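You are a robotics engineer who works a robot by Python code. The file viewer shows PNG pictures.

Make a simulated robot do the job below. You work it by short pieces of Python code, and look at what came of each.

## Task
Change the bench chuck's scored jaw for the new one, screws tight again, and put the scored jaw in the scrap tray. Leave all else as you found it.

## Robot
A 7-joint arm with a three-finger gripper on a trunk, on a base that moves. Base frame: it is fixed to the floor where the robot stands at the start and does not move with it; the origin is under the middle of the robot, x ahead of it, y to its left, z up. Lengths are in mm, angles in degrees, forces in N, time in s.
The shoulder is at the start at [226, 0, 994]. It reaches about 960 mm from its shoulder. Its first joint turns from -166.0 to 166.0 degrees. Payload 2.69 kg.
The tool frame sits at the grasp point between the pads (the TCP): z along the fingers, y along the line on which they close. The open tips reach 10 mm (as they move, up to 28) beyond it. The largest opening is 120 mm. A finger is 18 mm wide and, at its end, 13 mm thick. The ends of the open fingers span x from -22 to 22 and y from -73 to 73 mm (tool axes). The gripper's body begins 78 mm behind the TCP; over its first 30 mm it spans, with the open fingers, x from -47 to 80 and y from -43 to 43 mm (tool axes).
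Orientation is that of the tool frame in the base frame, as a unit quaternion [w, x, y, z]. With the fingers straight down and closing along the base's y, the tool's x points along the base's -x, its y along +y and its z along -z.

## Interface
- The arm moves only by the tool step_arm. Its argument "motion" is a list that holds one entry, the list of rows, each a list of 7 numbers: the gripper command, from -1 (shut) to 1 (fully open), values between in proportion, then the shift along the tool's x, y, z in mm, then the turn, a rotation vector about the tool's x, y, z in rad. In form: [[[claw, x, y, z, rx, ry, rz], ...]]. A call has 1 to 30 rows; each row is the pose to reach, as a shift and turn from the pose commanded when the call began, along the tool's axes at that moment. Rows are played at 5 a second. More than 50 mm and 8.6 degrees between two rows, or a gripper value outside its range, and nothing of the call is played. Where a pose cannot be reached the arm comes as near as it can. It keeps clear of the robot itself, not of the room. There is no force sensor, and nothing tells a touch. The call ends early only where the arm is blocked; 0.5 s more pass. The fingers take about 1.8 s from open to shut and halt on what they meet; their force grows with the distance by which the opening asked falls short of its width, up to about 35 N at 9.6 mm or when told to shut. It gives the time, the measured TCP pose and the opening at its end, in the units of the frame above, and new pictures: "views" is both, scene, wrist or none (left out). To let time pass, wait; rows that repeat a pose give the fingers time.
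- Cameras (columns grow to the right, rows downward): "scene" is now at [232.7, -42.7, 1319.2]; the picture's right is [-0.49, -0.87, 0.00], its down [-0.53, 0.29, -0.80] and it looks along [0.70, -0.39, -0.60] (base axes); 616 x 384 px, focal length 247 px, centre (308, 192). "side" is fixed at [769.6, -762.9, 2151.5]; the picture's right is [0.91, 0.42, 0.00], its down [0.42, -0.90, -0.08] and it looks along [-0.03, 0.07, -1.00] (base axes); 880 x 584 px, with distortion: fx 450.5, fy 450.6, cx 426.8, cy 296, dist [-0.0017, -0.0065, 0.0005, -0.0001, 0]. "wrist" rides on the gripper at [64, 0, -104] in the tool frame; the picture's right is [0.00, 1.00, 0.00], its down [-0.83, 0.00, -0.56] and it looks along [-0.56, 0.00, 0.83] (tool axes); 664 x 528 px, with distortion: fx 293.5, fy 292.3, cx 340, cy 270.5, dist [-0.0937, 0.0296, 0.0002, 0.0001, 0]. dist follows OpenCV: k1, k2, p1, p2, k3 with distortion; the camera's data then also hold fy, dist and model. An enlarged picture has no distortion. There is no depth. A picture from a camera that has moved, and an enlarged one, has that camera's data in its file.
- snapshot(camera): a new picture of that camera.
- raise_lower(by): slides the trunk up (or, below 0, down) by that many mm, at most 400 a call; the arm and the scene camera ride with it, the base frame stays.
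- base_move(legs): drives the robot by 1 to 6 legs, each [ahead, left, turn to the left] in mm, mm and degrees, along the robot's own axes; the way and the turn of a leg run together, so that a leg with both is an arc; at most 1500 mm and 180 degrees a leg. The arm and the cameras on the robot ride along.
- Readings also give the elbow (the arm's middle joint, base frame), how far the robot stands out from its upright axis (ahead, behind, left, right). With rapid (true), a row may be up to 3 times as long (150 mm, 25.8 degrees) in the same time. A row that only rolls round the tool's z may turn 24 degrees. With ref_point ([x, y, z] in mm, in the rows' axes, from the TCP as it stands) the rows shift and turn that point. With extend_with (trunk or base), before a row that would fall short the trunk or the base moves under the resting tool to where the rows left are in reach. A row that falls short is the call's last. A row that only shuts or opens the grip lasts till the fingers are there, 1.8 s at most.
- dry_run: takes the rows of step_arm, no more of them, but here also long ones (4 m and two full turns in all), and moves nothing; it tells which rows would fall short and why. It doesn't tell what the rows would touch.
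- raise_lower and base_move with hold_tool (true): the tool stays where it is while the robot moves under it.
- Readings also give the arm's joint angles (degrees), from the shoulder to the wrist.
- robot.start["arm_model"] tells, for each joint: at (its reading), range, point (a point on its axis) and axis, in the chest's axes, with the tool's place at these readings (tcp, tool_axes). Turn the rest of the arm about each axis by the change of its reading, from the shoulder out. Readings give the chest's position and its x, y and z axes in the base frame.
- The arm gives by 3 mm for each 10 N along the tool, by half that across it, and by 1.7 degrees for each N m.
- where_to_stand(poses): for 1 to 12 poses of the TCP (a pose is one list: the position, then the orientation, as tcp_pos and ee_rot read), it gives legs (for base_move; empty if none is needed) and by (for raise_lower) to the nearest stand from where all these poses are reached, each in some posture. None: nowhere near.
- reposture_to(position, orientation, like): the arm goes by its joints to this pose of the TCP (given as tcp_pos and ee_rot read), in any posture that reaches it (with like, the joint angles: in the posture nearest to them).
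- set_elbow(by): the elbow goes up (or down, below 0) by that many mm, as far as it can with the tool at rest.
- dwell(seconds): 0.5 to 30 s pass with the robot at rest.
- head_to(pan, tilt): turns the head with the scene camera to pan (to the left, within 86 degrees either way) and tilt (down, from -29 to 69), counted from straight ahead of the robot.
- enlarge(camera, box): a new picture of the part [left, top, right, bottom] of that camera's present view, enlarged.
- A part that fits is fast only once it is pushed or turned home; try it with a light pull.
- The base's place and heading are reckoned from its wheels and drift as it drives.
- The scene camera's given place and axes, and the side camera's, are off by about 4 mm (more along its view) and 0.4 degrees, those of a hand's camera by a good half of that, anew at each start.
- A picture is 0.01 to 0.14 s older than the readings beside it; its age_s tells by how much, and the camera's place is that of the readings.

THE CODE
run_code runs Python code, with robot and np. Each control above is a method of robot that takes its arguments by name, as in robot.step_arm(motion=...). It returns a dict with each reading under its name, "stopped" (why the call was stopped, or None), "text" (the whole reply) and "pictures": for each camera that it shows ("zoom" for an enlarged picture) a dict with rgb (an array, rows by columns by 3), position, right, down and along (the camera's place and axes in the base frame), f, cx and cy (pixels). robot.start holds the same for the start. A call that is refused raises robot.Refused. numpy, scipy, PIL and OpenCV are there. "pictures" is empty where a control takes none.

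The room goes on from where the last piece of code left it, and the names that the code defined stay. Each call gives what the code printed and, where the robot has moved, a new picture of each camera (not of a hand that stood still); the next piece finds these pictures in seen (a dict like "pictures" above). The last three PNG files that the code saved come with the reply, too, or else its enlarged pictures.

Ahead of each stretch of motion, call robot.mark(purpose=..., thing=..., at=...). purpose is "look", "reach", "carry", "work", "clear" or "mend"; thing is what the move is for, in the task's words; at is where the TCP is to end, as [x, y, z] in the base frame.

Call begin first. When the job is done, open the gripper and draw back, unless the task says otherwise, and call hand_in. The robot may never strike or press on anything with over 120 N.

Request:
begin()

```text
The code runs in /workdir/runs/start0.
time_s: 0.0
tcp_pos: [190.3, -429.1, 1022.8]
ee_rot: [0.0, 0.0, 1.0, 0.0]
finger_gap: 119.8
joint angles: [39.8, 107.8, 63.5, 102.7, 65.4, 110.4, 28.9]
elbow: [465.3, -238.5, 1115.9]
trunk travel left (down, up): [-571.0, 42.0]
robot x, y, heading: [1.2, -3.9, 0.0]
stands out: [534.0, 306.0, 306.0, 511.0]
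chest position: [125.6, 1.2, 994.9]
chest axes: [[1.0, 0.0, 0.0], [0.0, 1.0, 0.0], [0.0, 0.0, 1.0]]
head pan, tilt: [-29.1, 37.2]
at 0 s; pictures: scene, wrist, side
```

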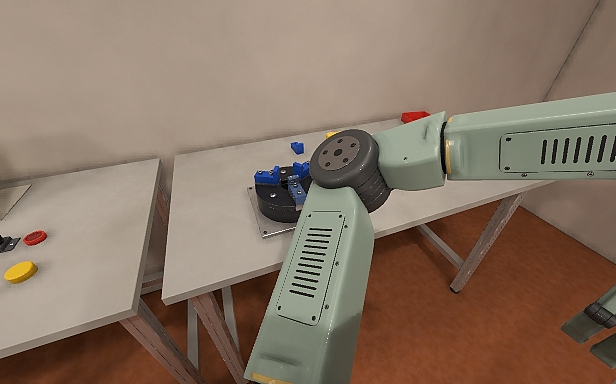

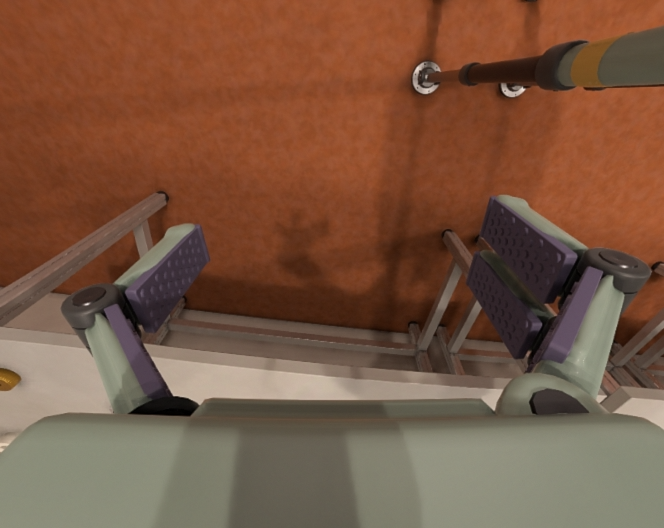

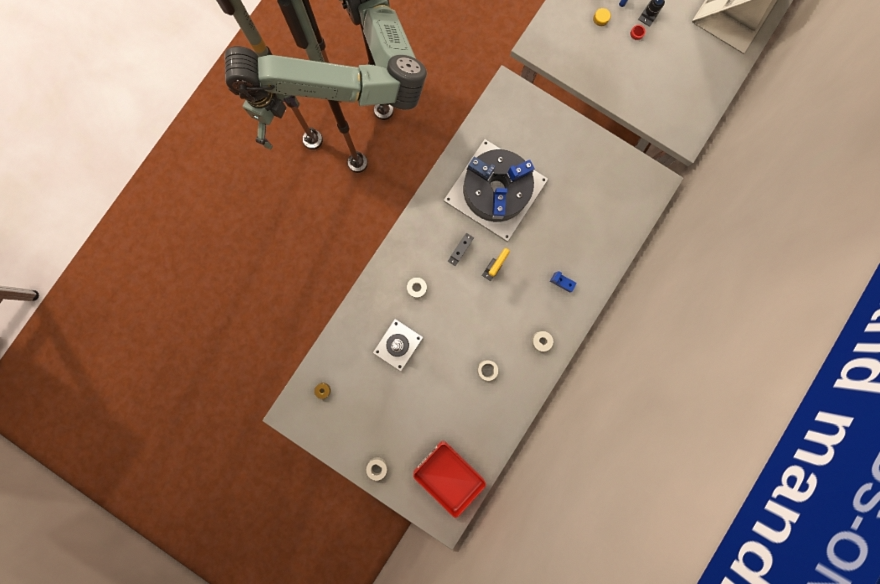

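```python
import json
print(robot.start.keys())
print(robot.start['arm_model'])
for k,v in robot.start['pictures'].items(): print(k,{a:b for a,b in v.items() if a!='rgb'})
from PIL import Image
r=robot.enlarge(camera='side',box=[435,130,560,250]); print(r['text']); Image.fromarray(r['pictures']['zoom']['rgb']).save('a.png')
r=robot.enlarge(camera='side',box=[435,215,590,315]); Image.fromarray(r['pictures']['zoom']['rgb']).save('b.png')
r=robot.enlarge(camera='scene',box=[235,125,345,245]); Image.fromarray(r['pictures']['zoom']['rgb']).save('c.png')
```

```text
dict_keys(['stopped', 'text', 'time_s', 'tcp_pos', 'ee_rot', 'finger_gap', 'joint angles', 'elbow', 'trunk travel left (down, up)', 'robot x, y, heading', 'stands out', 'chest position', 'chest axes', 'head pan, tilt', 'pictures', 'arm_model'])
{'at': [39.76, 107.76, 63.45, 102.67, 65.35, 110.37, 28.87], 'range': [[-164.0, 164.0], [-66.0, 124.0], [-147.0, 147.0], [2.0, 147.0], [-164.0, 164.0], [-115.0, 115.0], [-172.0, 172.0]], 'point': [[100.0, 0.0, 100.0], [100.0, 0.0, 0.0], [179.1, -65.8, 32.9], [339.7, -240.5, 124.8], [265.0, -318.2, 178.7], [64.1, -428.9, 264.0], [64.0, -428.9, 194.0]], 'axis': [[0.0, 0.0, -1.0], [-0.6396, -0.7687, 0.0], [0.7321, -0.6091, 0.305], [-0.0762, -0.5181, -0.8519], [-0.821, -0.4523, 0.3484], [0.4825, -0.8759, 0.0], [-0.0003, -0.0001, -1.0]], 'slides': [False, False, False, False, False, False, False], 'tcp': [64.0, -428.9, 28.6], 'tool_axes': [[-1.0, 0.0004, 0.0003], [0.0004, 1.0, -0.0001], [-0.0003, -0.0001, -1.0]]}
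scene {'position': array([ 232.7,  -42.7, 1319.2]), 'right': array([-0.4863, -0.8738,  0.    ]), 'down': array([-0.5282,  0.2939, -0.7966]), 'along': array([ 0.6961, -0.3874, -0.6044]), 'f': 247.4, 'cx': 308.0, 'cy': 192.0, 'age_s': 0.089}
wrist {'position': array([ 127.4, -430.3, 1127.1]), 'right': array([-3.2e-03,  1.0e+00, -8.0e-04]), 'down': array([0.8317, 0.0031, 0.5552]), 'along': array([ 0.5552,  0.0011, -0.8317]), 'f': 293.5, 'cx': 340.0, 'cy': 270.5, 'fy': 292.3, 'dist': array([-0.0937,  0.0296,  0.0002,  0.0001,  0.    ]), 'model': 'radial', 'age_s': 0.072}
side {'position': array([ 769.6, -762.9, 2151.5]), 'right': array([0.906 , 0.4232, 0.    ]), 'down': array([ 0.4217, -0.903 , -0.0822]), 'along': array([-0.0348,  0.0744, -0.9966]), 'f': 450.5, 'cx': 426.8, 'cy': 296.0, 'fy': 450.6, 'dist': array([-0.0017, -0.0065,  0.0005, -0.0001,  0.    ]), 'model': 'radial', 'age_s': 0.072}
4.83 times; it has an f, cx and cy of its own
at 0 s; pictures: a.png, b.png, c.png
```

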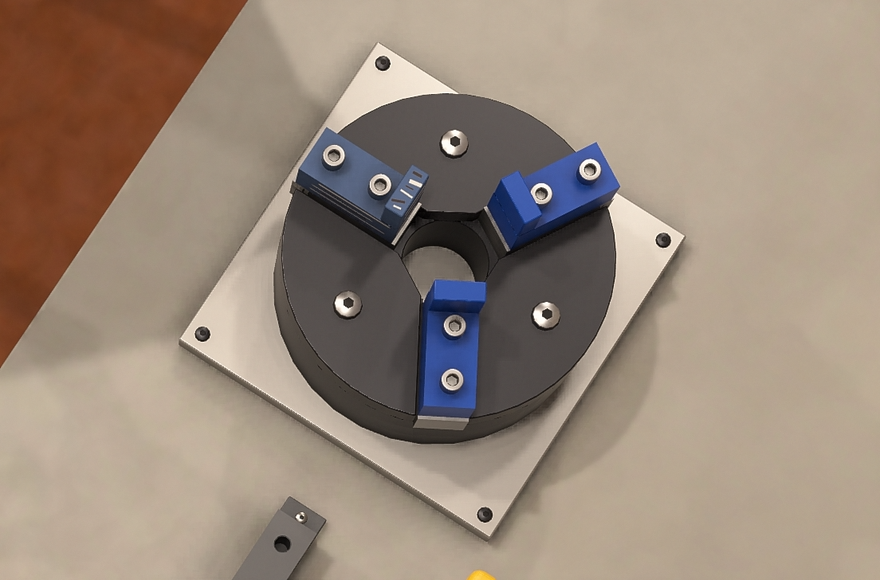

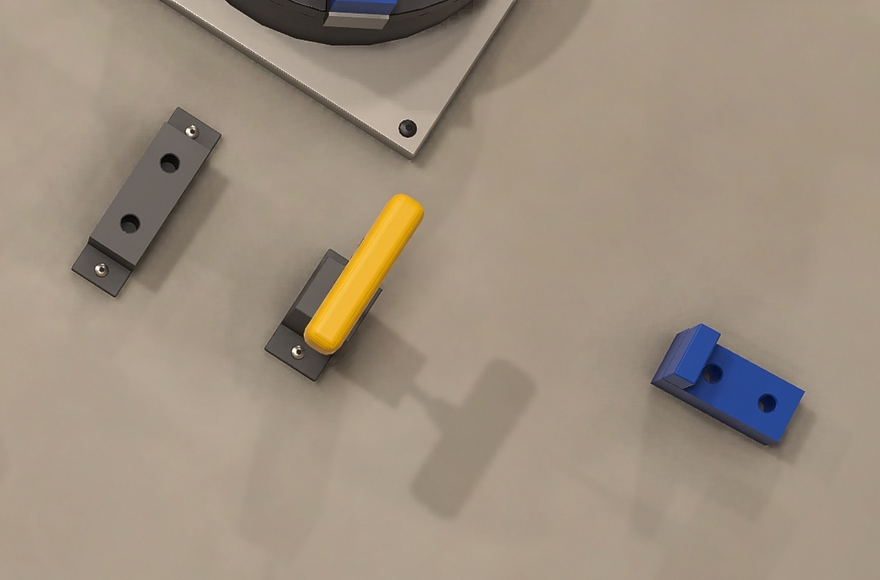

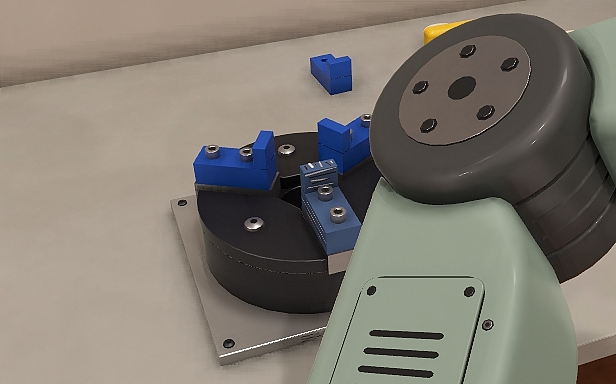

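```python
Z={}
def zoom(cam,box,name):
    r=robot.enlarge(camera=cam,box=box); p=r['pictures']['zoom']; Z[name]=p
    Image.fromarray(p['rgb']).save(name+'.png'); print(name,r['text'],p['rgb'].shape,{a:b for a,b in p.items() if a!='rgb'}); return p
zoom('side',[455,145,515,190],'a')
zoom('scene',[270,165,320,215],'b')
zoom('side',[340,300,570,530],'c')
```

```text
a 12.88 times; it has an f, cx and cy of its own (580, 880, 3) {'position': array([ 769.6, -762.9, 2151.5]), 'right': array([0.906 , 0.4232, 0.    ]), 'down': array([ 0.4217, -0.903 , -0.0822]), 'along': array([-0.0348,  0.0744, -0.9966]), 'f': 5801.9, 'cx': -310.0, 'cy': 1946.1, 'age_s': 0.072}
b 7.68 times; it has an f, cx and cy of its own (384, 616, 3) {'position': array([ 232.7,  -42.7, 1319.2]), 'right': array([-0.4863, -0.8738,  0.    ]), 'down': array([-0.5282,  0.2939, -0.7966]), 'along': array([ 0.6961, -0.3874, -0.6044]), 'f': 1900.0, 'cx': 407.8, 'cy': 207.4, 'age_s': 0.089}
c 2.52 times; it has an f, cx and cy of its own (580, 880, 3) {'position': array([ 769.6, -762.9, 2151.5]), 'right': array([0.906 , 0.4232, 0.    ]), 'down': array([ 0.4217, -0.903 , -0.0822]), 'along': array([-0.0348,  0.0744, -0.9966]), 'f': 1135.9, 'cx': 368.6, 'cy': -10.1, 'age_s': 0.072}
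at 0 s; pictures: a.png, b.png, c.png
```

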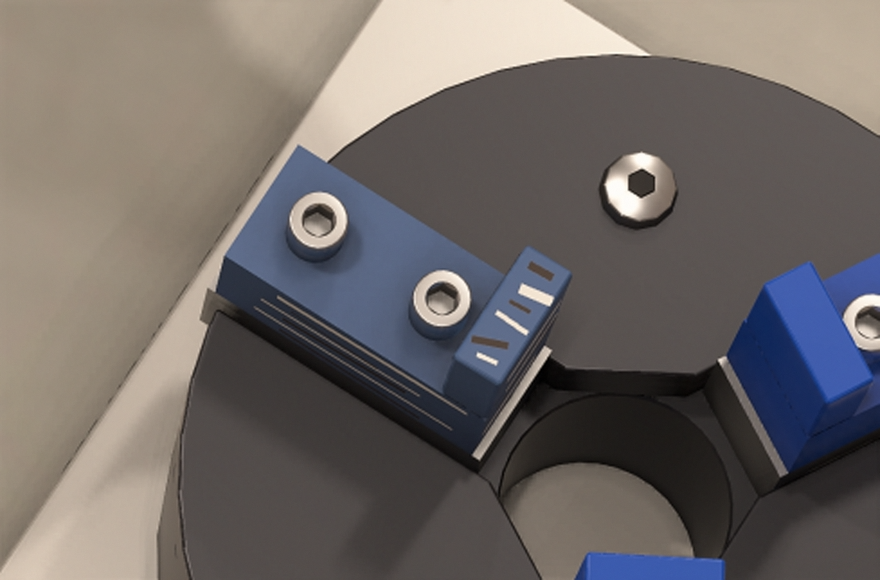

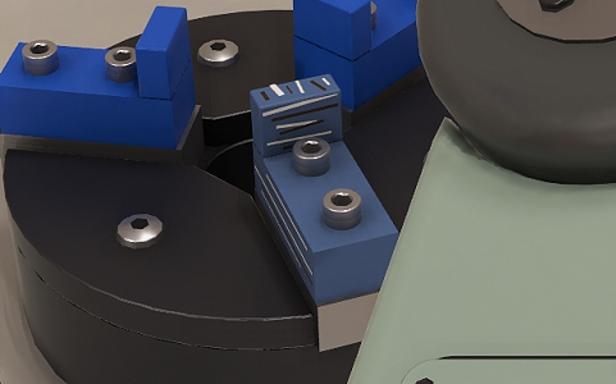

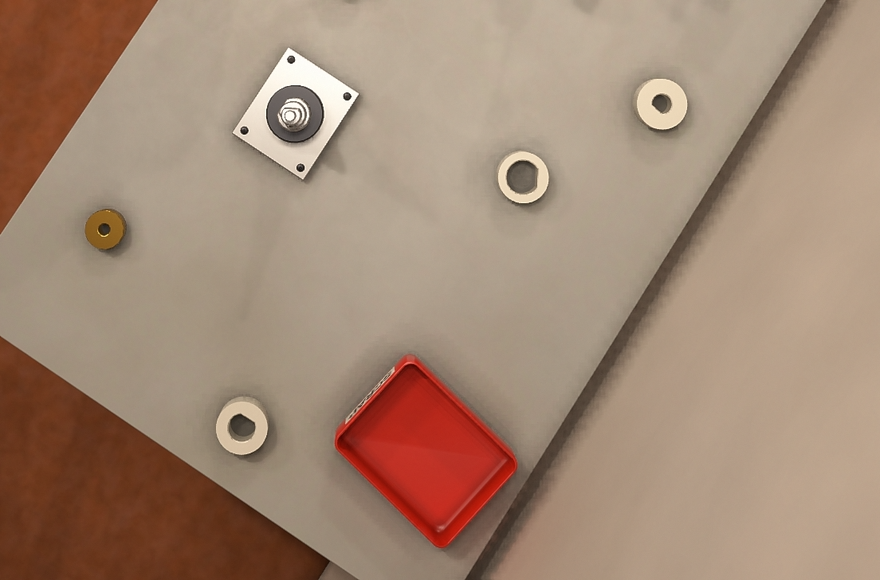

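```python
import cv2
from scipy.spatial.transform import Rotation as Rot
np.set_printoptions(precision=2,suppress=True,linewidth=150)
def ray(p,u,v):
    fy=p.get('fy',p['f'])
    if 'dist' in p and p['dist'] is not None:
        K=np.array([[p['f'],0,p['cx']],[0,fy,p['cy']],[0,0,1]])
        x,y=cv2.undistortPointsIter(np.array([[[u,v]]],float),K,np.array(p['dist'],float),None,None,(3,50,1e-9))[0,0]
    else: x=(u-p['cx'])/p['f']; y=(v-p['cy'])/fy
    d=p['right']*x+p['down']*y+p['along']; return np.array(p['position'],float),d/np.linalg.norm(d)
def tri(*obs):
    A=np.zeros((3,3));b=np.zeros(3);R=[]
    for p,u,v in obs:
        o,d=ray(p,u,v);M=np.eye(3)-np.outer(d,d);A+=M;b+=M@o;R.append((o,M))
    X=np.linalg.solve(A,b); return X,np.array([np.linalg.norm(M@(X-o)) for o,M in R])
def onz(p,u,v,z):
    o,d=ray(p,u,v); return o+d*(z-o[2])/d[2]
def proj(p,X):
    d=np.array(X,float)-p['position']; x=d@p['right']/(d@p['along']); y=d@p['down']/(d@p['along'])
    if 'dist' in p:
        k1,k2,p1,p2,k3=p['dist']; r2=x*x+y*y; s=1+k1*r2+k2*r2**2+k3*r2**3
        x,y=x*s+2*p1*x*y+p2*(r2+2*x*x), y*s+p1*(r2+2*y*y)+2*p2*x*y
    return np.array([p['cx']+p['f']*x,p['cy']+p.get('fy',p['f'])*y])
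A0=Z['a'];B0=Z['b']
print('outer',tri((A0,318,220),(B0,342,201)))
print('inner',tri((A0,441,298),(B0,311,149)))
print('jaw top corner outer-left',tri((A0,298,145),(B0,311,251)))
print('jaw top corner outer-right',tri((A0,224,256),(B0,398,233)))
print('step top1',tri((A0,528,246),(B0,261,106)))
print('step top2',tri((A0,453,353),(B0,340,92)))
print('button',tri((A0,641,184),(B0,139,223)))
zoom('side',[440,220,520,290],'a')
zoom('side',[540,262,590,300],'b')
zoom('scene',[280,120,345,165],'c')
```

```text
outer (array([ 692.17, -274.03,  931.57]), array([1.05, 1.05]))
inner (array([ 723.61, -278.46,  932.  ]), array([1.33, 1.33]))
jaw top corner outer-left (array([ 681.08, -257.04,  923.99]), array([1.62, 1.62]))
jaw top corner outer-right (array([ 676.46, -286.94,  923.67]), array([0.98, 0.98]))
step top1 (array([ 736.31, -265.96,  946.77]), array([1.42, 1.42]))
step top2 (array([ 731.39, -294.19,  946.42]), array([1.2, 1.2]))
button (array([ 752.09, -222.99,  900.57]), array([1.88, 1.88]))
a 8.28 times; it has an f, cx and cy of its own (580, 880, 3) {'position': array([ 769.6, -762.9, 2151.5]), 'right': array([0.91, 0.42, 0.  ]), 'down': array([ 0.42, -0.9 , -0.08]), 'along': array([-0.03,  0.07, -1.  ]), 'f': 3731.2, 'cx': -0.7, 'cy': 629.5, 'age_s': 0.072}
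b 15.20 times; it has an f, cx and cy of its own (580, 880, 3) {'position': array([ 769.6, -762.9, 2151.5]), 'right': array([0.91, 0.42, 0.  ]), 'down': array([ 0.42, -0.9 , -0.08]), 'along': array([-0.03,  0.07, -1.  ]), 'f': 6847.5, 'cx': -1661.3, 'cy': 519.0, 'age_s': 0.072}
c 8.53 times; it has an f, cx and cy of its own (384, 616, 3) {'position': array([ 232.7,  -42.7, 1319.2]), 'right': array([-0.49, -0.87,  0.  ]), 'down': array([-0.53,  0.29, -0.8 ]), 'along': array([ 0.7 , -0.39, -0.6 ]), 'f': 2111.1, 'cx': 269.6, 'cy': 614.4, 'age_s': 0.089}
at 0 s; pictures: a.png, b.png, c.png
```

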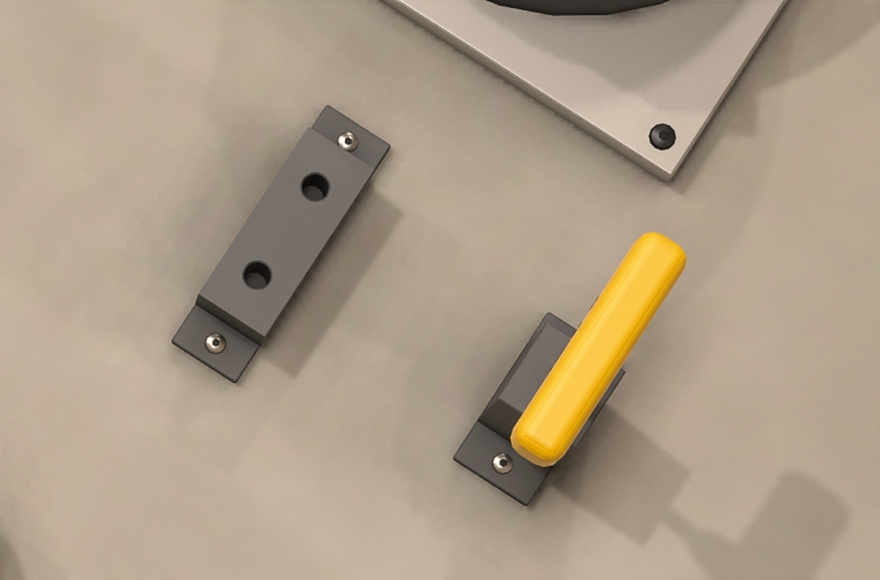

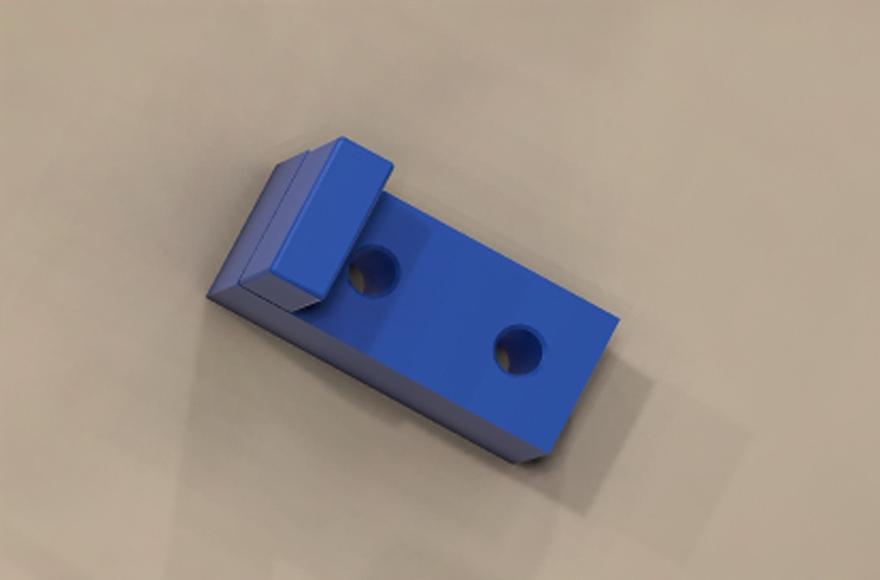

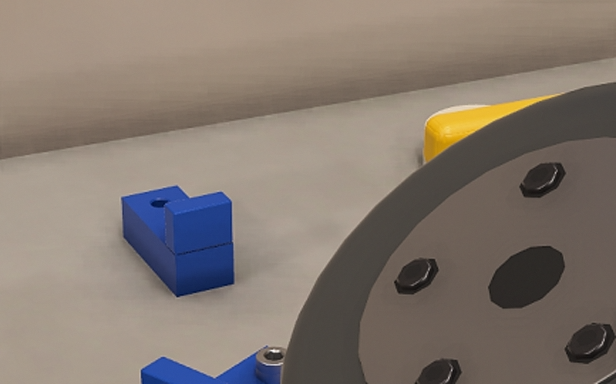

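```python
A1,B1,C1=Z['a'],Z['b'],Z['c']
print('newjaw bottom corner (side 206,297) ',tri((B1,206,297),(C1,234,282)))
print('newjaw step top',tri((B1,343,136),(C1,172,212)), tri((B1,271,270),(C1,231,203)))
print('newjaw far top corners',tri((B1,620,320),(C1,122,197)),tri((B1,551,454),(C1,179,186)))
print('hole outer',tri((B1,520,350),(C1,159,203)))
print('handle end',tri((A1,668,243),(C1,432,124)))
S=robot.start['pictures']['side'];SC=robot.start['pictures']['scene']
print('table corner',tri((S,503,65),(SC,162,299)),tri((S,683,177),(SC,175,155)))
for zt in [826]:
  for n,(u,v) in dict(c1=(503,65),c2=(683,177),c3=(455,548),c4=(263,420),tray=(449,479),ring1=(416,287),ring2=(543,341),ring3=(488,370),post=(398,345),t2=(512,51)).items(): print(n,onz(S,u,v,zt))
  print('block holes',onz(A1,315,187,zt+25),onz(A1,257,275,zt+25))
  print('key stand',onz(A1,454,459,zt+4),onz(A1,528,505,zt+4),onz(A1,549,313,zt+45))
```

```text
newjaw bottom corner (side 206,297)  (array([1034.36, -470.65,  830.73]), array([1.36, 1.36]))
newjaw step top (array([1037.29, -440.65,  873.49]), array([2.05, 2.05])) (array([1035.08, -469.93,  872.28]), array([1.38, 1.38]))
newjaw far top corners (array([1103.7 , -445.6 ,  851.77]), array([1.64, 1.64])) (array([1101.55, -475.41,  851.89]), array([0.91, 0.91]))
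hole outer (array([1088.84, -458.8 ,  851.69]), array([1.83, 1.83]))
handle end (array([ 870.51, -471.49,  975.93]), array([1.71, 1.71]))
table corner (array([632.82,  92.07, 815.24]), array([0.91, 0.91])) (array([1272.48,   -7.01,  830.12]), array([3.53, 3.53]))
c1 [633.67  84.17 826.  ]
c2 [1272.51   -8.61  826.  ]
c3 [ 1097.48 -1276.87   826.  ]
c4 [  446.74 -1189.44   826.  ]
tray [ 1002.67 -1112.19   826.  ]
ring1 [ 683.08 -653.27  826.  ]
ring2 [1087.55 -639.67  826.  ]
ring3 [ 976.3  -784.39  826.  ]
post [ 707.82 -829.91  826.  ]
t2 [640.24 137.63 826.  ]
block holes [ 758.85 -476.54  851.  ] [ 753.43 -513.76  851.  ]
key stand [ 844.59 -540.3   830.  ] [ 875.32 -544.17  830.  ] [ 851.   -486.85  871.  ]
at 0 s; pictures: none, as the robot has not moved
```

```python
zoom('wrist',[440,170,664,400],'a')
zoom('wrist',[30,190,250,420],'b')
zoom('scene',[530,270,616,384],'c')
def Rdown(yaw):
    # fingers down; yaw 0: tool y along base +y, tool x along base -x
    return Rot.from_euler('z',yaw,degrees=True)*Rot.from_quat([0,1,0,0])
def q_of(R):
    x,y,z,w=R.as_quat(); return [float(w),float(x),float(y),float(z)]
def pose(p,R): return [float(a) for a in p]+q_of(R)
ps=[pose([692,-274,1060],Rdown(-8)),pose([865,-510,1080],Rdown(-8)),pose([1070,-458,860],Rdown(-8)),pose([756,-495,880],Rdown(-8))]
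print(robot.where_to_stand(poses=ps)['text'])
print(robot.where_to_stand(poses=ps+[pose([1000,-1100,880],Rdown(-8))])['text'])
```

```text
a 2.10 times; it has an f, cx and cy of its own (524, 664, 3) {'position': array([ 127.4, -430.3, 1127.1]), 'right': array([-0.,  1., -0.]), 'down': array([0.83, 0.  , 0.56]), 'along': array([ 0.56,  0.  , -0.83]), 'f': 616.4, 'cx': -122.9, 'cy': 228.9, 'age_s': 0.072}
b 2.10 times; it has an f, cx and cy of its own (524, 664, 3) {'position': array([ 127.4, -430.3, 1127.1]), 'right': array([-0.,  1., -0.]), 'down': array([0.83, 0.  , 0.56]), 'along': array([ 0.56,  0.  , -0.83]), 'f': 616.2, 'cx': 778.7, 'cy': 183.3, 'age_s': 0.072}
c 3.37 times; it has an f, cx and cy of its own (384, 616, 3) {'position': array([ 232.7,  -42.7, 1319.2]), 'right': array([-0.49, -0.87,  0.  ]), 'down': array([-0.53,  0.29, -0.8 ]), 'along': array([ 0.7 , -0.39, -0.6 ]), 'f': 833.3, 'cx': -421.5, 'cy': -262.7, 'age_s': 0.089}
legs: [[375.0, -150.0, 0.0]]
by: 0.0
legs: [[375.0, -675.0, 0.0], [0.0, 0.0, -15.0]]
by: 0.0
at 0 s; pictures: scene, wrist, side, a.png, b.png, c.png
```

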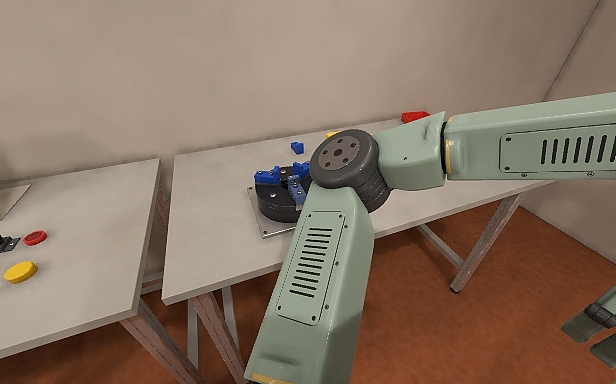

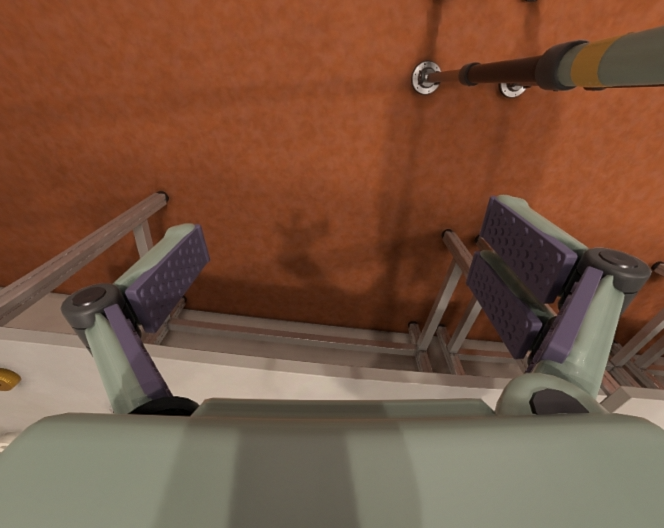

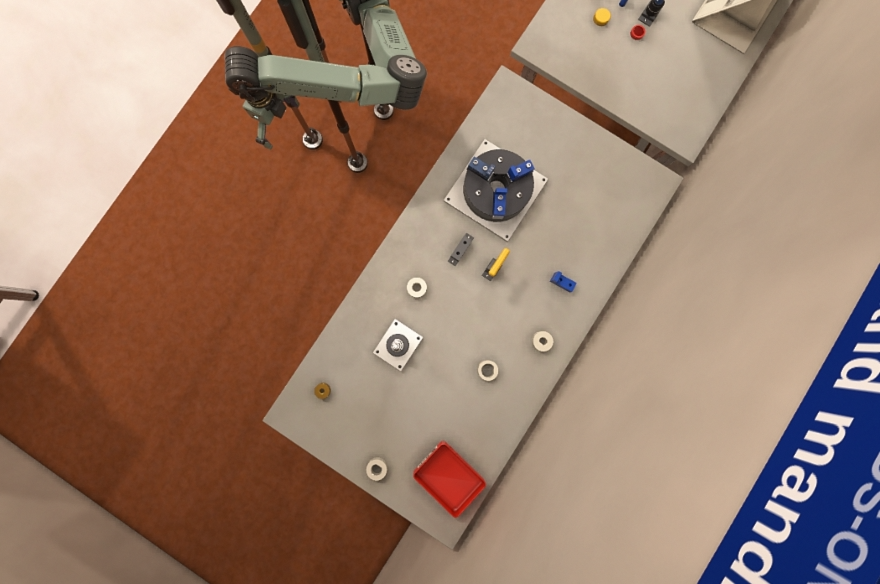

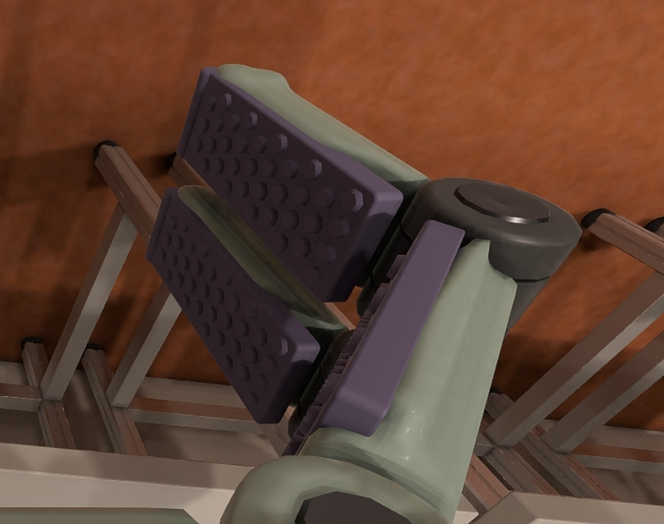

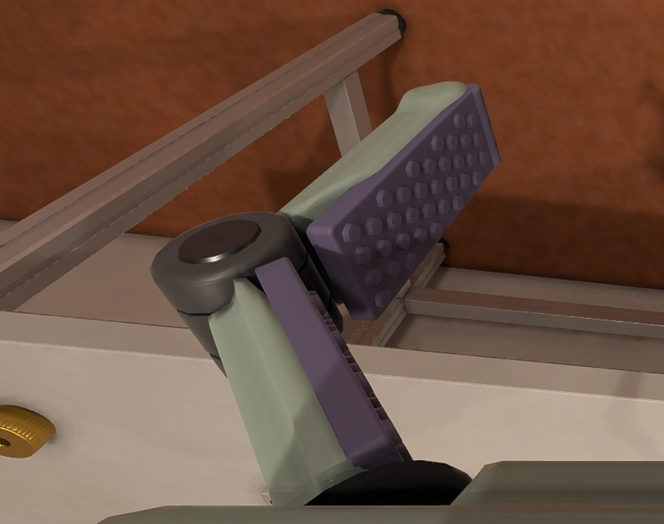

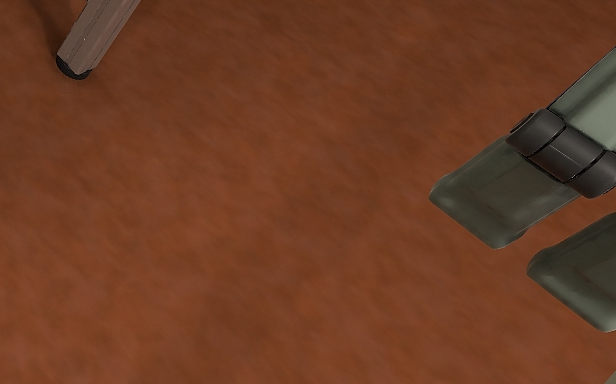

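```python
zoom('side',[190,0,460,190],'a')
zoom('side',[400,425,500,530],'b')
AM=robot.start['arm_model']
q0=np.array(AM['at']);Pj=np.array(AM['point']);Ax=np.array(AM['axis']);Ax/=np.linalg.norm(Ax,axis=1)[:,None];RG=np.array(AM['range'])
T0=np.eye(4);T0[:3,:3]=np.array(AM['tool_axes']).T;T0[:3,3]=AM['tcp']
def fk(q,full=False):
    T=np.eye(4);pts=[]
    for i in range(7):
        pts.append(T[:3,:3]@Pj[i]+T[:3,3])
        R=Rot.from_rotvec(Ax[i]*np.radians(q[i]-q0[i])).as_matrix();M=np.eye(4);M[:3,:3]=R;M[:3,3]=Pj[i]-R@Pj[i];T=T@M
    T=T@T0
    return (T,np.array(pts)) if full else T
T,pts=fk(np.zeros(7),True);print(T,pts)
print(np.linalg.norm(Pj[3]-Pj[1]),np.linalg.norm(Pj[5]-Pj[3]))
```

```text
a 3.03 times; it has an f, cx and cy of its own (580, 880, 3) {'position': array([ 769.6, -762.9, 2151.5]), 'right': array([0.91, 0.42, 0.  ]), 'down': array([ 0.42, -0.9 , -0.08]), 'along': array([-0.03,  0.07, -1.  ]), 'f': 1364.7, 'cx': 749.9, 'cy': 901.5, 'age_s': 0.072}
b 5.52 times; it has an f, cx and cy of its own (580, 880, 3) {'position': array([ 769.6, -762.9, 2151.5]), 'right': array([0.91, 0.42, 0.  ]), 'down': array([ 0.42, -0.9 , -0.08]), 'along': array([-0.03,  0.07, -1.  ]), 'f': 2488.5, 'cx': 311.5, 'cy': -712.5, 'age_s': 0.072}
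[[  -1.      0.     -0.     99.95]
 [   0.      1.     -0.      0.01]
 [   0.     -0.     -1.   -955.41]
 [   0.      0.      0.      1.  ]] [[ 100.      0.    100.  ]
 [ 100.      0.      0.  ]
 [  99.95    0.01 -108.02]
 [ 135.25    0.03 -360.04]
 [ 100.03   -0.01 -475.29]
 [  99.97   -0.05 -720.01]
 [  99.9    -0.01 -790.01]]
361.7614960163671 361.69954382055835
at 0 s; pictures: a.png, b.png
```

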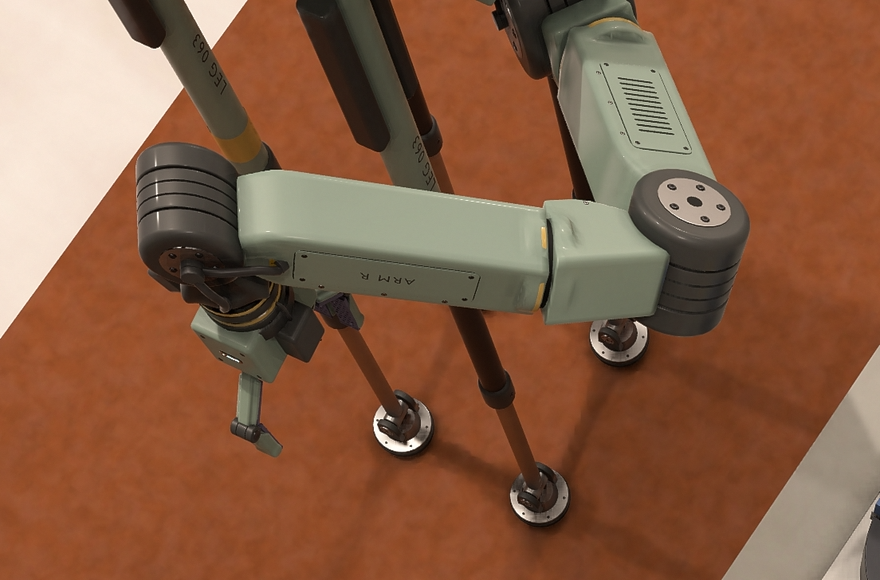

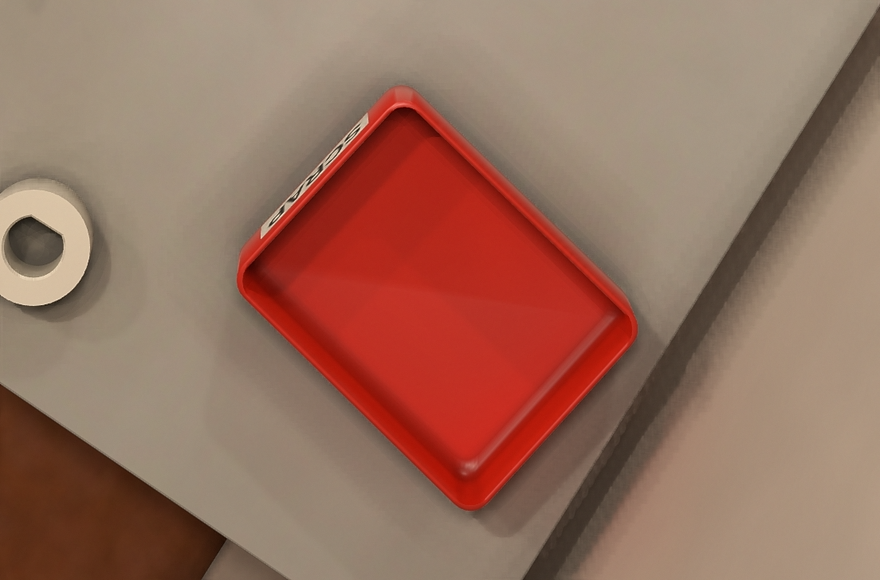

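```python
from scipy.optimize import least_squares
def chestT(bx,by,h,z):
    T=np.eye(4);T[:3,:3]=Rot.from_euler('z',h,degrees=True).as_matrix();T[:3,3]=[bx,by,z];T[:3,3]+=T[:3,:3]@[125,0,0];return T
def ik(C,p,R,qs):
    def f(q):
        T=C@fk(q);return np.r_[T[:3,3]-p,300*(Rot.from_matrix(T[:3,:3])*R.inv()).as_rotvec(),0.002*(q-qs)]
    s=least_squares(f,np.clip(qs,RG[:,0]+3.1,RG[:,1]-3.1),bounds=(RG[:,0]+3,RG[:,1]-3));return s.x,np.linalg.norm(s.fun[:6])
C=chestT(195,-635,-8.35,1035)
q=q0.copy()
for n,p,y in [('key',[865,-510,990],-8),('keyup',[865,-510,1100],-8),('screw',[692,-274,1100],-8),('screw',[692,-274,1060],-8),('scr grip',[692,-274,960],-8),('block',[756,-495,890],-8),('tray',[975,-1075,880],-20),('new',[1070,-458,865],-4)]:
    q,e=ik(C,np.array(p,float),Rdown(y),q);T,pts=fk(q,True);print(n,q,round(e,1),(C@np.r_[pts[3],1])[:3])
for u,v in [(402,90),(240,275),(473,510),(636,330)]: print(onz(Z['b'],u,v,870))
```

```text
key [-77.45  95.62  66.2  101.29  79.15 112.   152.5 ] 0.0 [ 575.12 -345.76 1084.37]
keyup [-77.45 112.72  66.31  89.39  65.66 112.   158.08] 0.0 [ 564.32 -374.04 1187.07]
screw [-112.21  105.72   59.22  102.33   69.49  112.    169.  ] 91.2 [ 365.21 -328.67 1149.89]
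screw [-112.01  101.66   61.06  105.25   72.96  112.    169.  ] 83.7 [ 365.19 -321.09 1124.44]
scr grip [-111.79   91.     66.5   111.37   83.14  112.    169.  ] 73.5 [ 365.49 -310.27 1055.33]
block [-96.67  87.08  73.35 125.86  82.48 105.17 149.89] 0.0 [ 461.96 -308.74 1026.71]
tray [  6.1   94.26  82.72  43.48  92.35  98.09 141.97] 0.0 [ 756.25 -791.07 1066.16]
new [-54.54  94.34  86.44  58.25  89.99  93.71 169.  ] 25.9 [ 691.44 -433.09 1064.4 ]
[  937.62 -1015.18   870.  ]
[  902.22 -1131.57   870.  ]
[ 1055.27 -1185.22   870.  ]
[ 1092.77 -1072.02   870.  ]
at 0 s; pictures: none, as the robot has not moved
```

```python
robot.mark(purpose='reach',thing='hex key',at=[865,-510,990])
r=robot.raise_lower(by=38);print(r['text'])
r=robot.base_move(legs=[[239,-615,-8.35]]);print(r['text'])
r=robot.head_to(pan=42,tilt=44);print(r['text']);last=r
```

```text
time_s: 1.0
tcp_pos: [189.8, -429.4, 1060.3]
ee_rot: [0.0, 0.0, 1.0, 0.0]
finger_gap: 119.8
joint angles: [39.9, 107.8, 63.2, 102.4, 65.3, 110.6, 28.9]
elbow: [466.3, -240.6, 1157.6]
trunk travel left (down, up): [-609.0, 4.0]
robot x, y, heading: [1.2, -3.9, 0.0]
stands out: [534.0, 306.0, 306.0, 511.0]
chest position: [127.0, 0.2, 1030.2]
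chest axes: [[1.0, 0.0, -0.0002], [0.0, 1.0, 0.0001], [0.0002, -0.0001, 1.0]]
head pan, tilt: [-29.1, 37.2]
time_s: 6.2
tcp_pos: [319.6, -1088.7, 1061.0]
ee_rot: [0.0, 0.074, 0.997, 0.0]
finger_gap: 119.8
joint angles: [39.9, 107.9, 63.2, 102.4, 65.2, 110.7, 28.9]
elbow: [617.8, -942.8, 1155.9]
trunk travel left (down, up): [-607.0, 6.0]
robot x, y, heading: [194.1, -637.4, -8.4]
stands out: [534.0, 306.0, 306.0, 511.0]
chest position: [319.0, -655.9, 1030.5]
chest axes: [[0.9895, -0.1448, 0.0], [0.1448, 0.9895, 0.0002], [-0.0001, -0.0002, 1.0]]
head pan, tilt: [-29.1, 37.2]
time_s: 8.1
tcp_pos: [319.7, -1088.5, 1061.1]
ee_rot: [0.0, 0.073, 0.997, 0.0]
finger_gap: 119.8
joint angles: [39.9, 107.9, 63.2, 102.4, 65.3, 110.7, 28.9]
elbow: [617.8, -942.8, 1155.9]
trunk travel left (down, up): [-607.0, 6.0]
robot x, y, heading: [194.1, -637.4, -8.4]
stands out: [534.0, 306.0, 306.0, 510.0]
chest position: [319.0, -655.7, 1030.5]
chest axes: [[0.9895, -0.1447, 0.0], [0.1447, 0.9895, 0.0], [0.0, 0.0, 1.0]]
head pan, tilt: [42.0, 43.9]
at 8 s; pictures: scene, wrist, side
```

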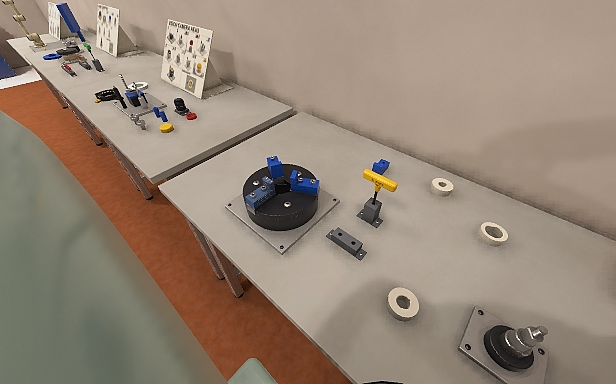

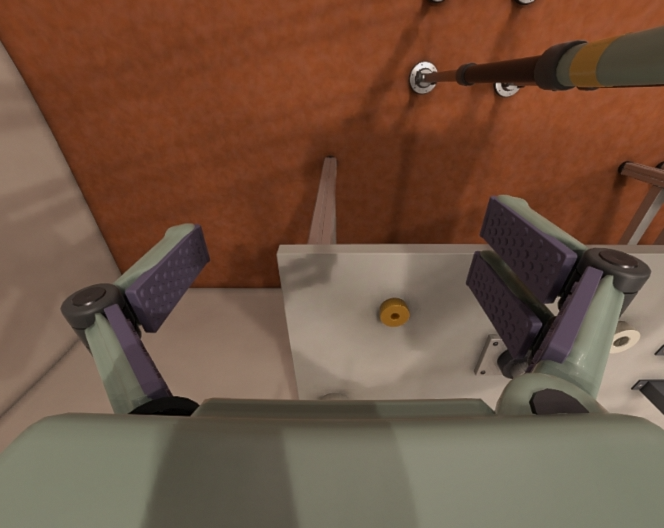

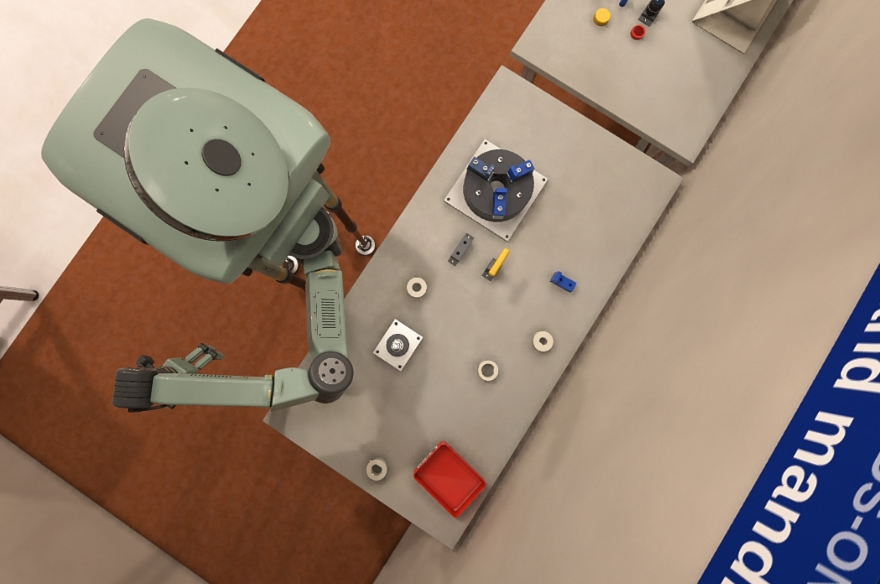

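```python
zoom('scene',[345,160,415,232],'a')
zoom('scene',[238,170,290,215],'b')
zoom('scene',[320,220,375,265],'c')
```

```text
a 5.33 times; it has an f, cx and cy of its own (384, 616, 3) {'position': array([ 417.4, -614. , 1345. ]), 'right': array([ 0.55, -0.83,  0.  ]), 'down': array([-0.58, -0.39, -0.72]), 'along': array([ 0.6 ,  0.4 , -0.69]), 'f': 1319.4, 'cx': -76.0, 'cy': 170.7, 'age_s': 0.076}
b 8.53 times; it has an f, cx and cy of its own (384, 616, 3) {'position': array([ 417.4, -614. , 1345. ]), 'right': array([ 0.55, -0.83,  0.  ]), 'down': array([-0.58, -0.39, -0.72]), 'along': array([ 0.6 ,  0.4 , -0.69]), 'f': 2111.1, 'cx': 683.5, 'cy': 187.7, 'age_s': 0.076}
c 8.53 times; it has an f, cx and cy of its own (384, 616, 3) {'position': array([ 417.4, -614. , 1345. ]), 'right': array([ 0.55, -0.83,  0.  ]), 'down': array([-0.58, -0.39, -0.72]), 'along': array([ 0.6 ,  0.4 , -0.69]), 'f': 2111.1, 'cx': -29.1, 'cy': -238.9, 'age_s': 0.076}
at 8 s; pictures: a.png, b.png, c.png
```

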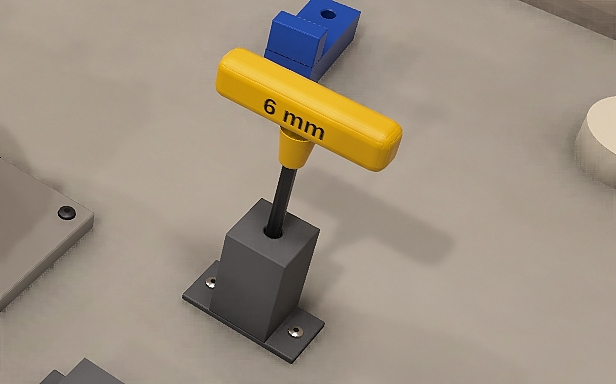

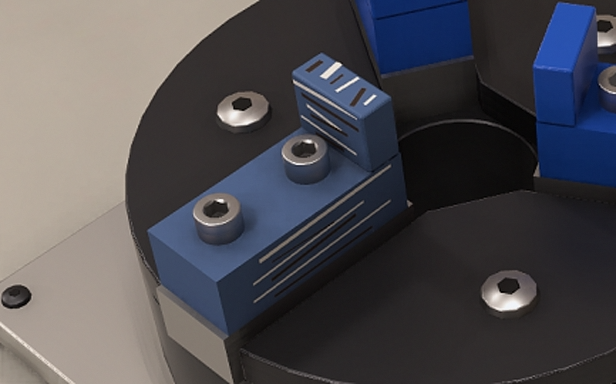

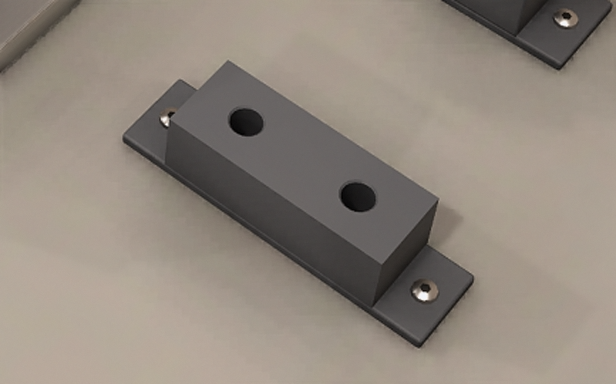

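```python
A2,B2,C2=Z['a'],Z['b'],Z['c']
print('outer',tri((A0,318,220),(B2,217,208)),tri((B0,342,201),(B2,217,208)))
print('inner',tri((A0,441,298),(B2,305,150)),tri((B0,311,149),(B2,305,150)))
print('block',tri((A1,315,187),(C2,246,122)),tri((A1,257,275),(C2,357,196)))
print('stand screw',tri((A1,502,463),(A2,296,331)))
print('stand corner top',tri((A1,497,400),(A2,226,235)),tri((A1,497,400),(A2,283,270)),tri((A1,549,313),(A2,226,235)))
print('handle ends',tri((A1,664,243),(A2,238,52)),tri((A1,536,450),(A2,392,128)))
for z in (875,880,885): print(onz(A2,273,231,z))
zoom('scene',[358,165,402,205],'a')
zoom('side',[480,240,520,285],'b')
```

```text
outer (array([ 691.72, -276.74,  936.94]), array([0.36, 0.36])) (array([ 693.76, -273.17,  932.2 ]), array([0.93, 0.93]))
inner (array([ 722.92, -281.39,  937.08]), array([0.27, 0.27])) (array([ 725.69, -277.67,  932.2 ]), array([0.7, 0.7]))
block (array([ 758.97, -478.8 ,  857.88]), array([0.73, 0.73])) (array([ 753.54, -516.  ,  858.47]), array([0.79, 0.79]))
stand screw (array([ 859.93, -536.91,  840.71]), array([0.68, 0.68]))
stand corner top (array([ 844.6 , -512.19,  897.46]), array([14.76, 14.76])) (array([ 845.99, -526.23,  891.36]), array([0.21, 0.21])) (array([ 849.61, -493.94,  893.97]), array([2.1, 2.1]))
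handle ends (array([ 867.74, -476.68,  983.46]), array([1.39, 1.39])) (array([ 858.25, -551.48,  981.98]), array([0.85, 0.85]))
[ 882.73 -509.19  875.  ]
[ 877.78 -510.31  880.  ]
[ 872.83 -511.42  885.  ]
a 9.60 times; it has an f, cx and cy of its own (384, 616, 3) {'position': array([ 417.4, -614. , 1345. ]), 'right': array([ 0.55, -0.83,  0.  ]), 'down': array([-0.58, -0.39, -0.72]), 'along': array([ 0.6 ,  0.4 , -0.69]), 'f': 2375.0, 'cx': -383.2, 'cy': 259.2, 'age_s': 0.076}
b 12.88 times; it has an f, cx and cy of its own (580, 880, 3) {'position': array([ 769.6, -762.9, 2151.5]), 'right': array([0.91, 0.42, 0.  ]), 'down': array([ 0.42, -0.9 , -0.08]), 'along': array([-0.03,  0.07, -1.  ]), 'f': 5801.9, 'cx': -502.9, 'cy': 721.8, 'age_s': 0.092}
at 8 s; pictures: a.png, b.png
```

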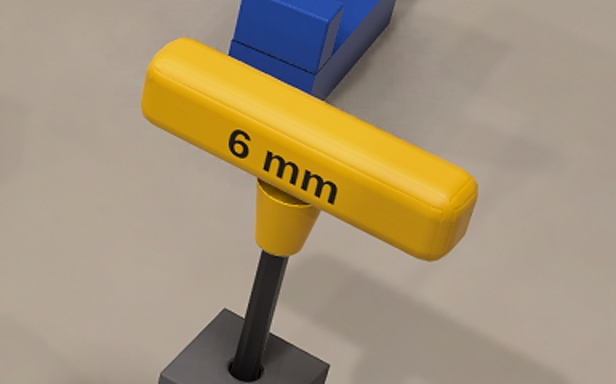

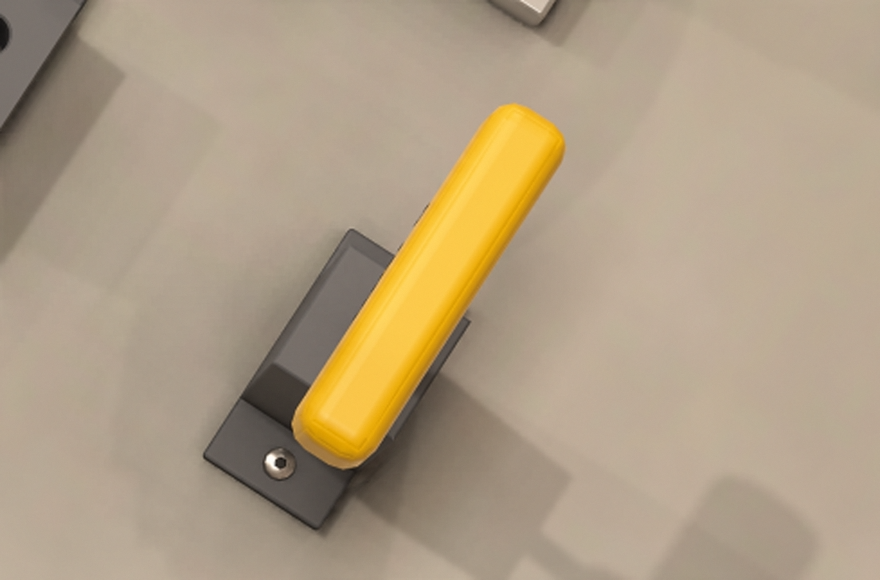

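```python
def Rq(q): return Rot.from_quat([q[1],q[2],q[3],q[0]])
def yaw_of(R):
    m=R.as_matrix(); return np.degrees(np.arctan2(-m[0,1],m[1,1]))
def claw(g): return float(np.clip(g/60-1,-1,1))
class St: pass
st=St(); st.p=np.array(last['tcp_pos'],float); st.yaw=-8.4; st.R=Rdown(st.yaw); st.g=120
LOG=[]
def rows_for(wps):
    # wps: (pos,yaw,gap) with fingers straight down; yaw is continuous
    rows=[]
    for p,y,g in wps:
        d=st.R.inv().apply(np.array(p,float)-st.p)
        rows.append([claw(g),*map(float,d),0.,0.,float(-np.radians(y-st.yaw))])
    return rows
def path(keys,v=40,w=7.5,ease=True,start=None,nmin=1):
    # keys: list of (pos,yaw,gap); smooth resampling of the polyline
    K=[start or (st.p,st.yaw,st.g)]+list(keys)
    X=np.array([np.r_[k[0],k[1],k[2]] for k in K],float)
    seg=np.maximum(np.maximum(np.linalg.norm(np.diff(X[:,:3],axis=0),axis=1)/v,np.abs(np.diff(X[:,3]))/w),1e-3)
    s=np.r_[0,np.cumsum(seg)];L=s[-1]
    n=max(int(np.ceil(L))+(2 if ease and L>2 else 0),nmin)
    wt=np.ones(n)
    if ease and L>2: wt[0]=.5;wt[-1]=.3;wt[-2]=.7;wt[1]=min(wt[1],.9)
    t=np.cumsum(wt)/wt.sum()*L
    Y=np.array([np.interp(t,s,X[:,i]) for i in range(5)]).T
    return [(y[:3],y[3],y[4]) for y in Y]
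def show(r):
    R=Rq(r['ee_rot']);z=R.as_matrix()[:,2]
    dy=(yaw_of(R)-st.yaw+180)%360-180
    print('t',r['time_s'],'stopped',r['stopped'],'tcp',r['tcp_pos'],'err',np.array(r['tcp_pos'])-st.p,'yaw',round(st.yaw+dy,2),'(cmd',round(st.yaw,2),') tilt',np.degrees(z[:2]),'gap',r['finger_gap'],'q',r['joint angles'],'chest',r['chest position'])
def go(wps,views='none',**kw):
    global last
    for i in range(0,len(wps),30):
        part=wps[i:i+30]
        a=dict(motion=[rows_for(part)],**kw)
        if views!='none' and i+30>=len(wps): a['views']=views
        r=robot.step_arm(**a);last=r;LOG.append(r)
        st.p=np.array(part[-1][0],float);st.yaw=float(part[-1][1]);st.R=Rdown(st.yaw);st.g=float(part[-1][2])
        show(r)
        if r['stopped'] or 'short' in r['text']: print(r['text']);break
    return r
def dry(wps):
    print(robot.dry_run(motion=[rows_for(wps[:30])])['text'])
SH=np.array([418,-670.])
def arc(b,rad,z): return np.r_[SH+rad*np.array([np.cos(np.radians(b)),np.sin(np.radians(b))]),z]
keys=[(arc(-103+113*t,430+20*t,1061+15*t),-8.4+93*t,120-60*t) for t in np.linspace(0.1,1,10)]
W=path(keys,v=45);print(len(W),W[-1]);dry(W)
# pad geometry from the first wrist picture
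def totool(p,r):
    R=Rq(r['ee_rot']);o=np.array(r['tcp_pos']);q=dict(p);q['position']=R.inv().apply(p['position']-o)
    for k in('right','down','along'):q[k]=R.inv().apply(p[k])
    return q
wt=totool(robot.start['pictures']['wrist'],robot.start);print({k:v for k,v in wt.items() if k!='rgb'})
def onplane(p,u,v,ax,val):
    o,d=ray(p,u,v);return o+d*(val-o[ax])/d[ax]
for u,v in [(200,226),(210,261),(134,295),(154,332)]: print(onplane(wt,u,v,1,-60))
for u,v in [(491,198),(479,236),(568,265),(545,303),(476,252),(466,285),(532,326),(516,357)]: print(onplane(wt,u,v,1,60))
```

```text
22 (array([ 861.16, -591.86, 1076.  ]), np.float64(84.6), np.float64(60.0))
every row is in reach
{'position': array([  62.9,   -1.2, -104.3]), 'right': array([0., 1., 0.]), 'down': array([-0.83,  0.  , -0.56]), 'along': array([-0.56,  0.  ,  0.83]), 'f': 293.5, 'cx': 340.0, 'cy': 270.5, 'fy': 292.3, 'dist': array([-0.09,  0.03,  0.  ,  0.  ,  0.  ]), 'model': 'radial', 'age_s': 0.072}
[ 11.38 -60.     6.4 ]
[ -6.22 -60.     6.71]
[ 12.25 -60.   -41.4 ]
[ -3.23 -60.   -40.8 ]
[23.52 60.    8.16]
[ 5.66 60.    9.23]
[ 22.8  60.  -41.2]
[  8.51  60.   -39.97]
[-1.71 60.    7.87]
[-20.36  60.     8.07]
[ -1.41  60.   -39.52]
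[-16.26  60.   -39.58]
at 8 s; pictures: scene, wrist, side
```

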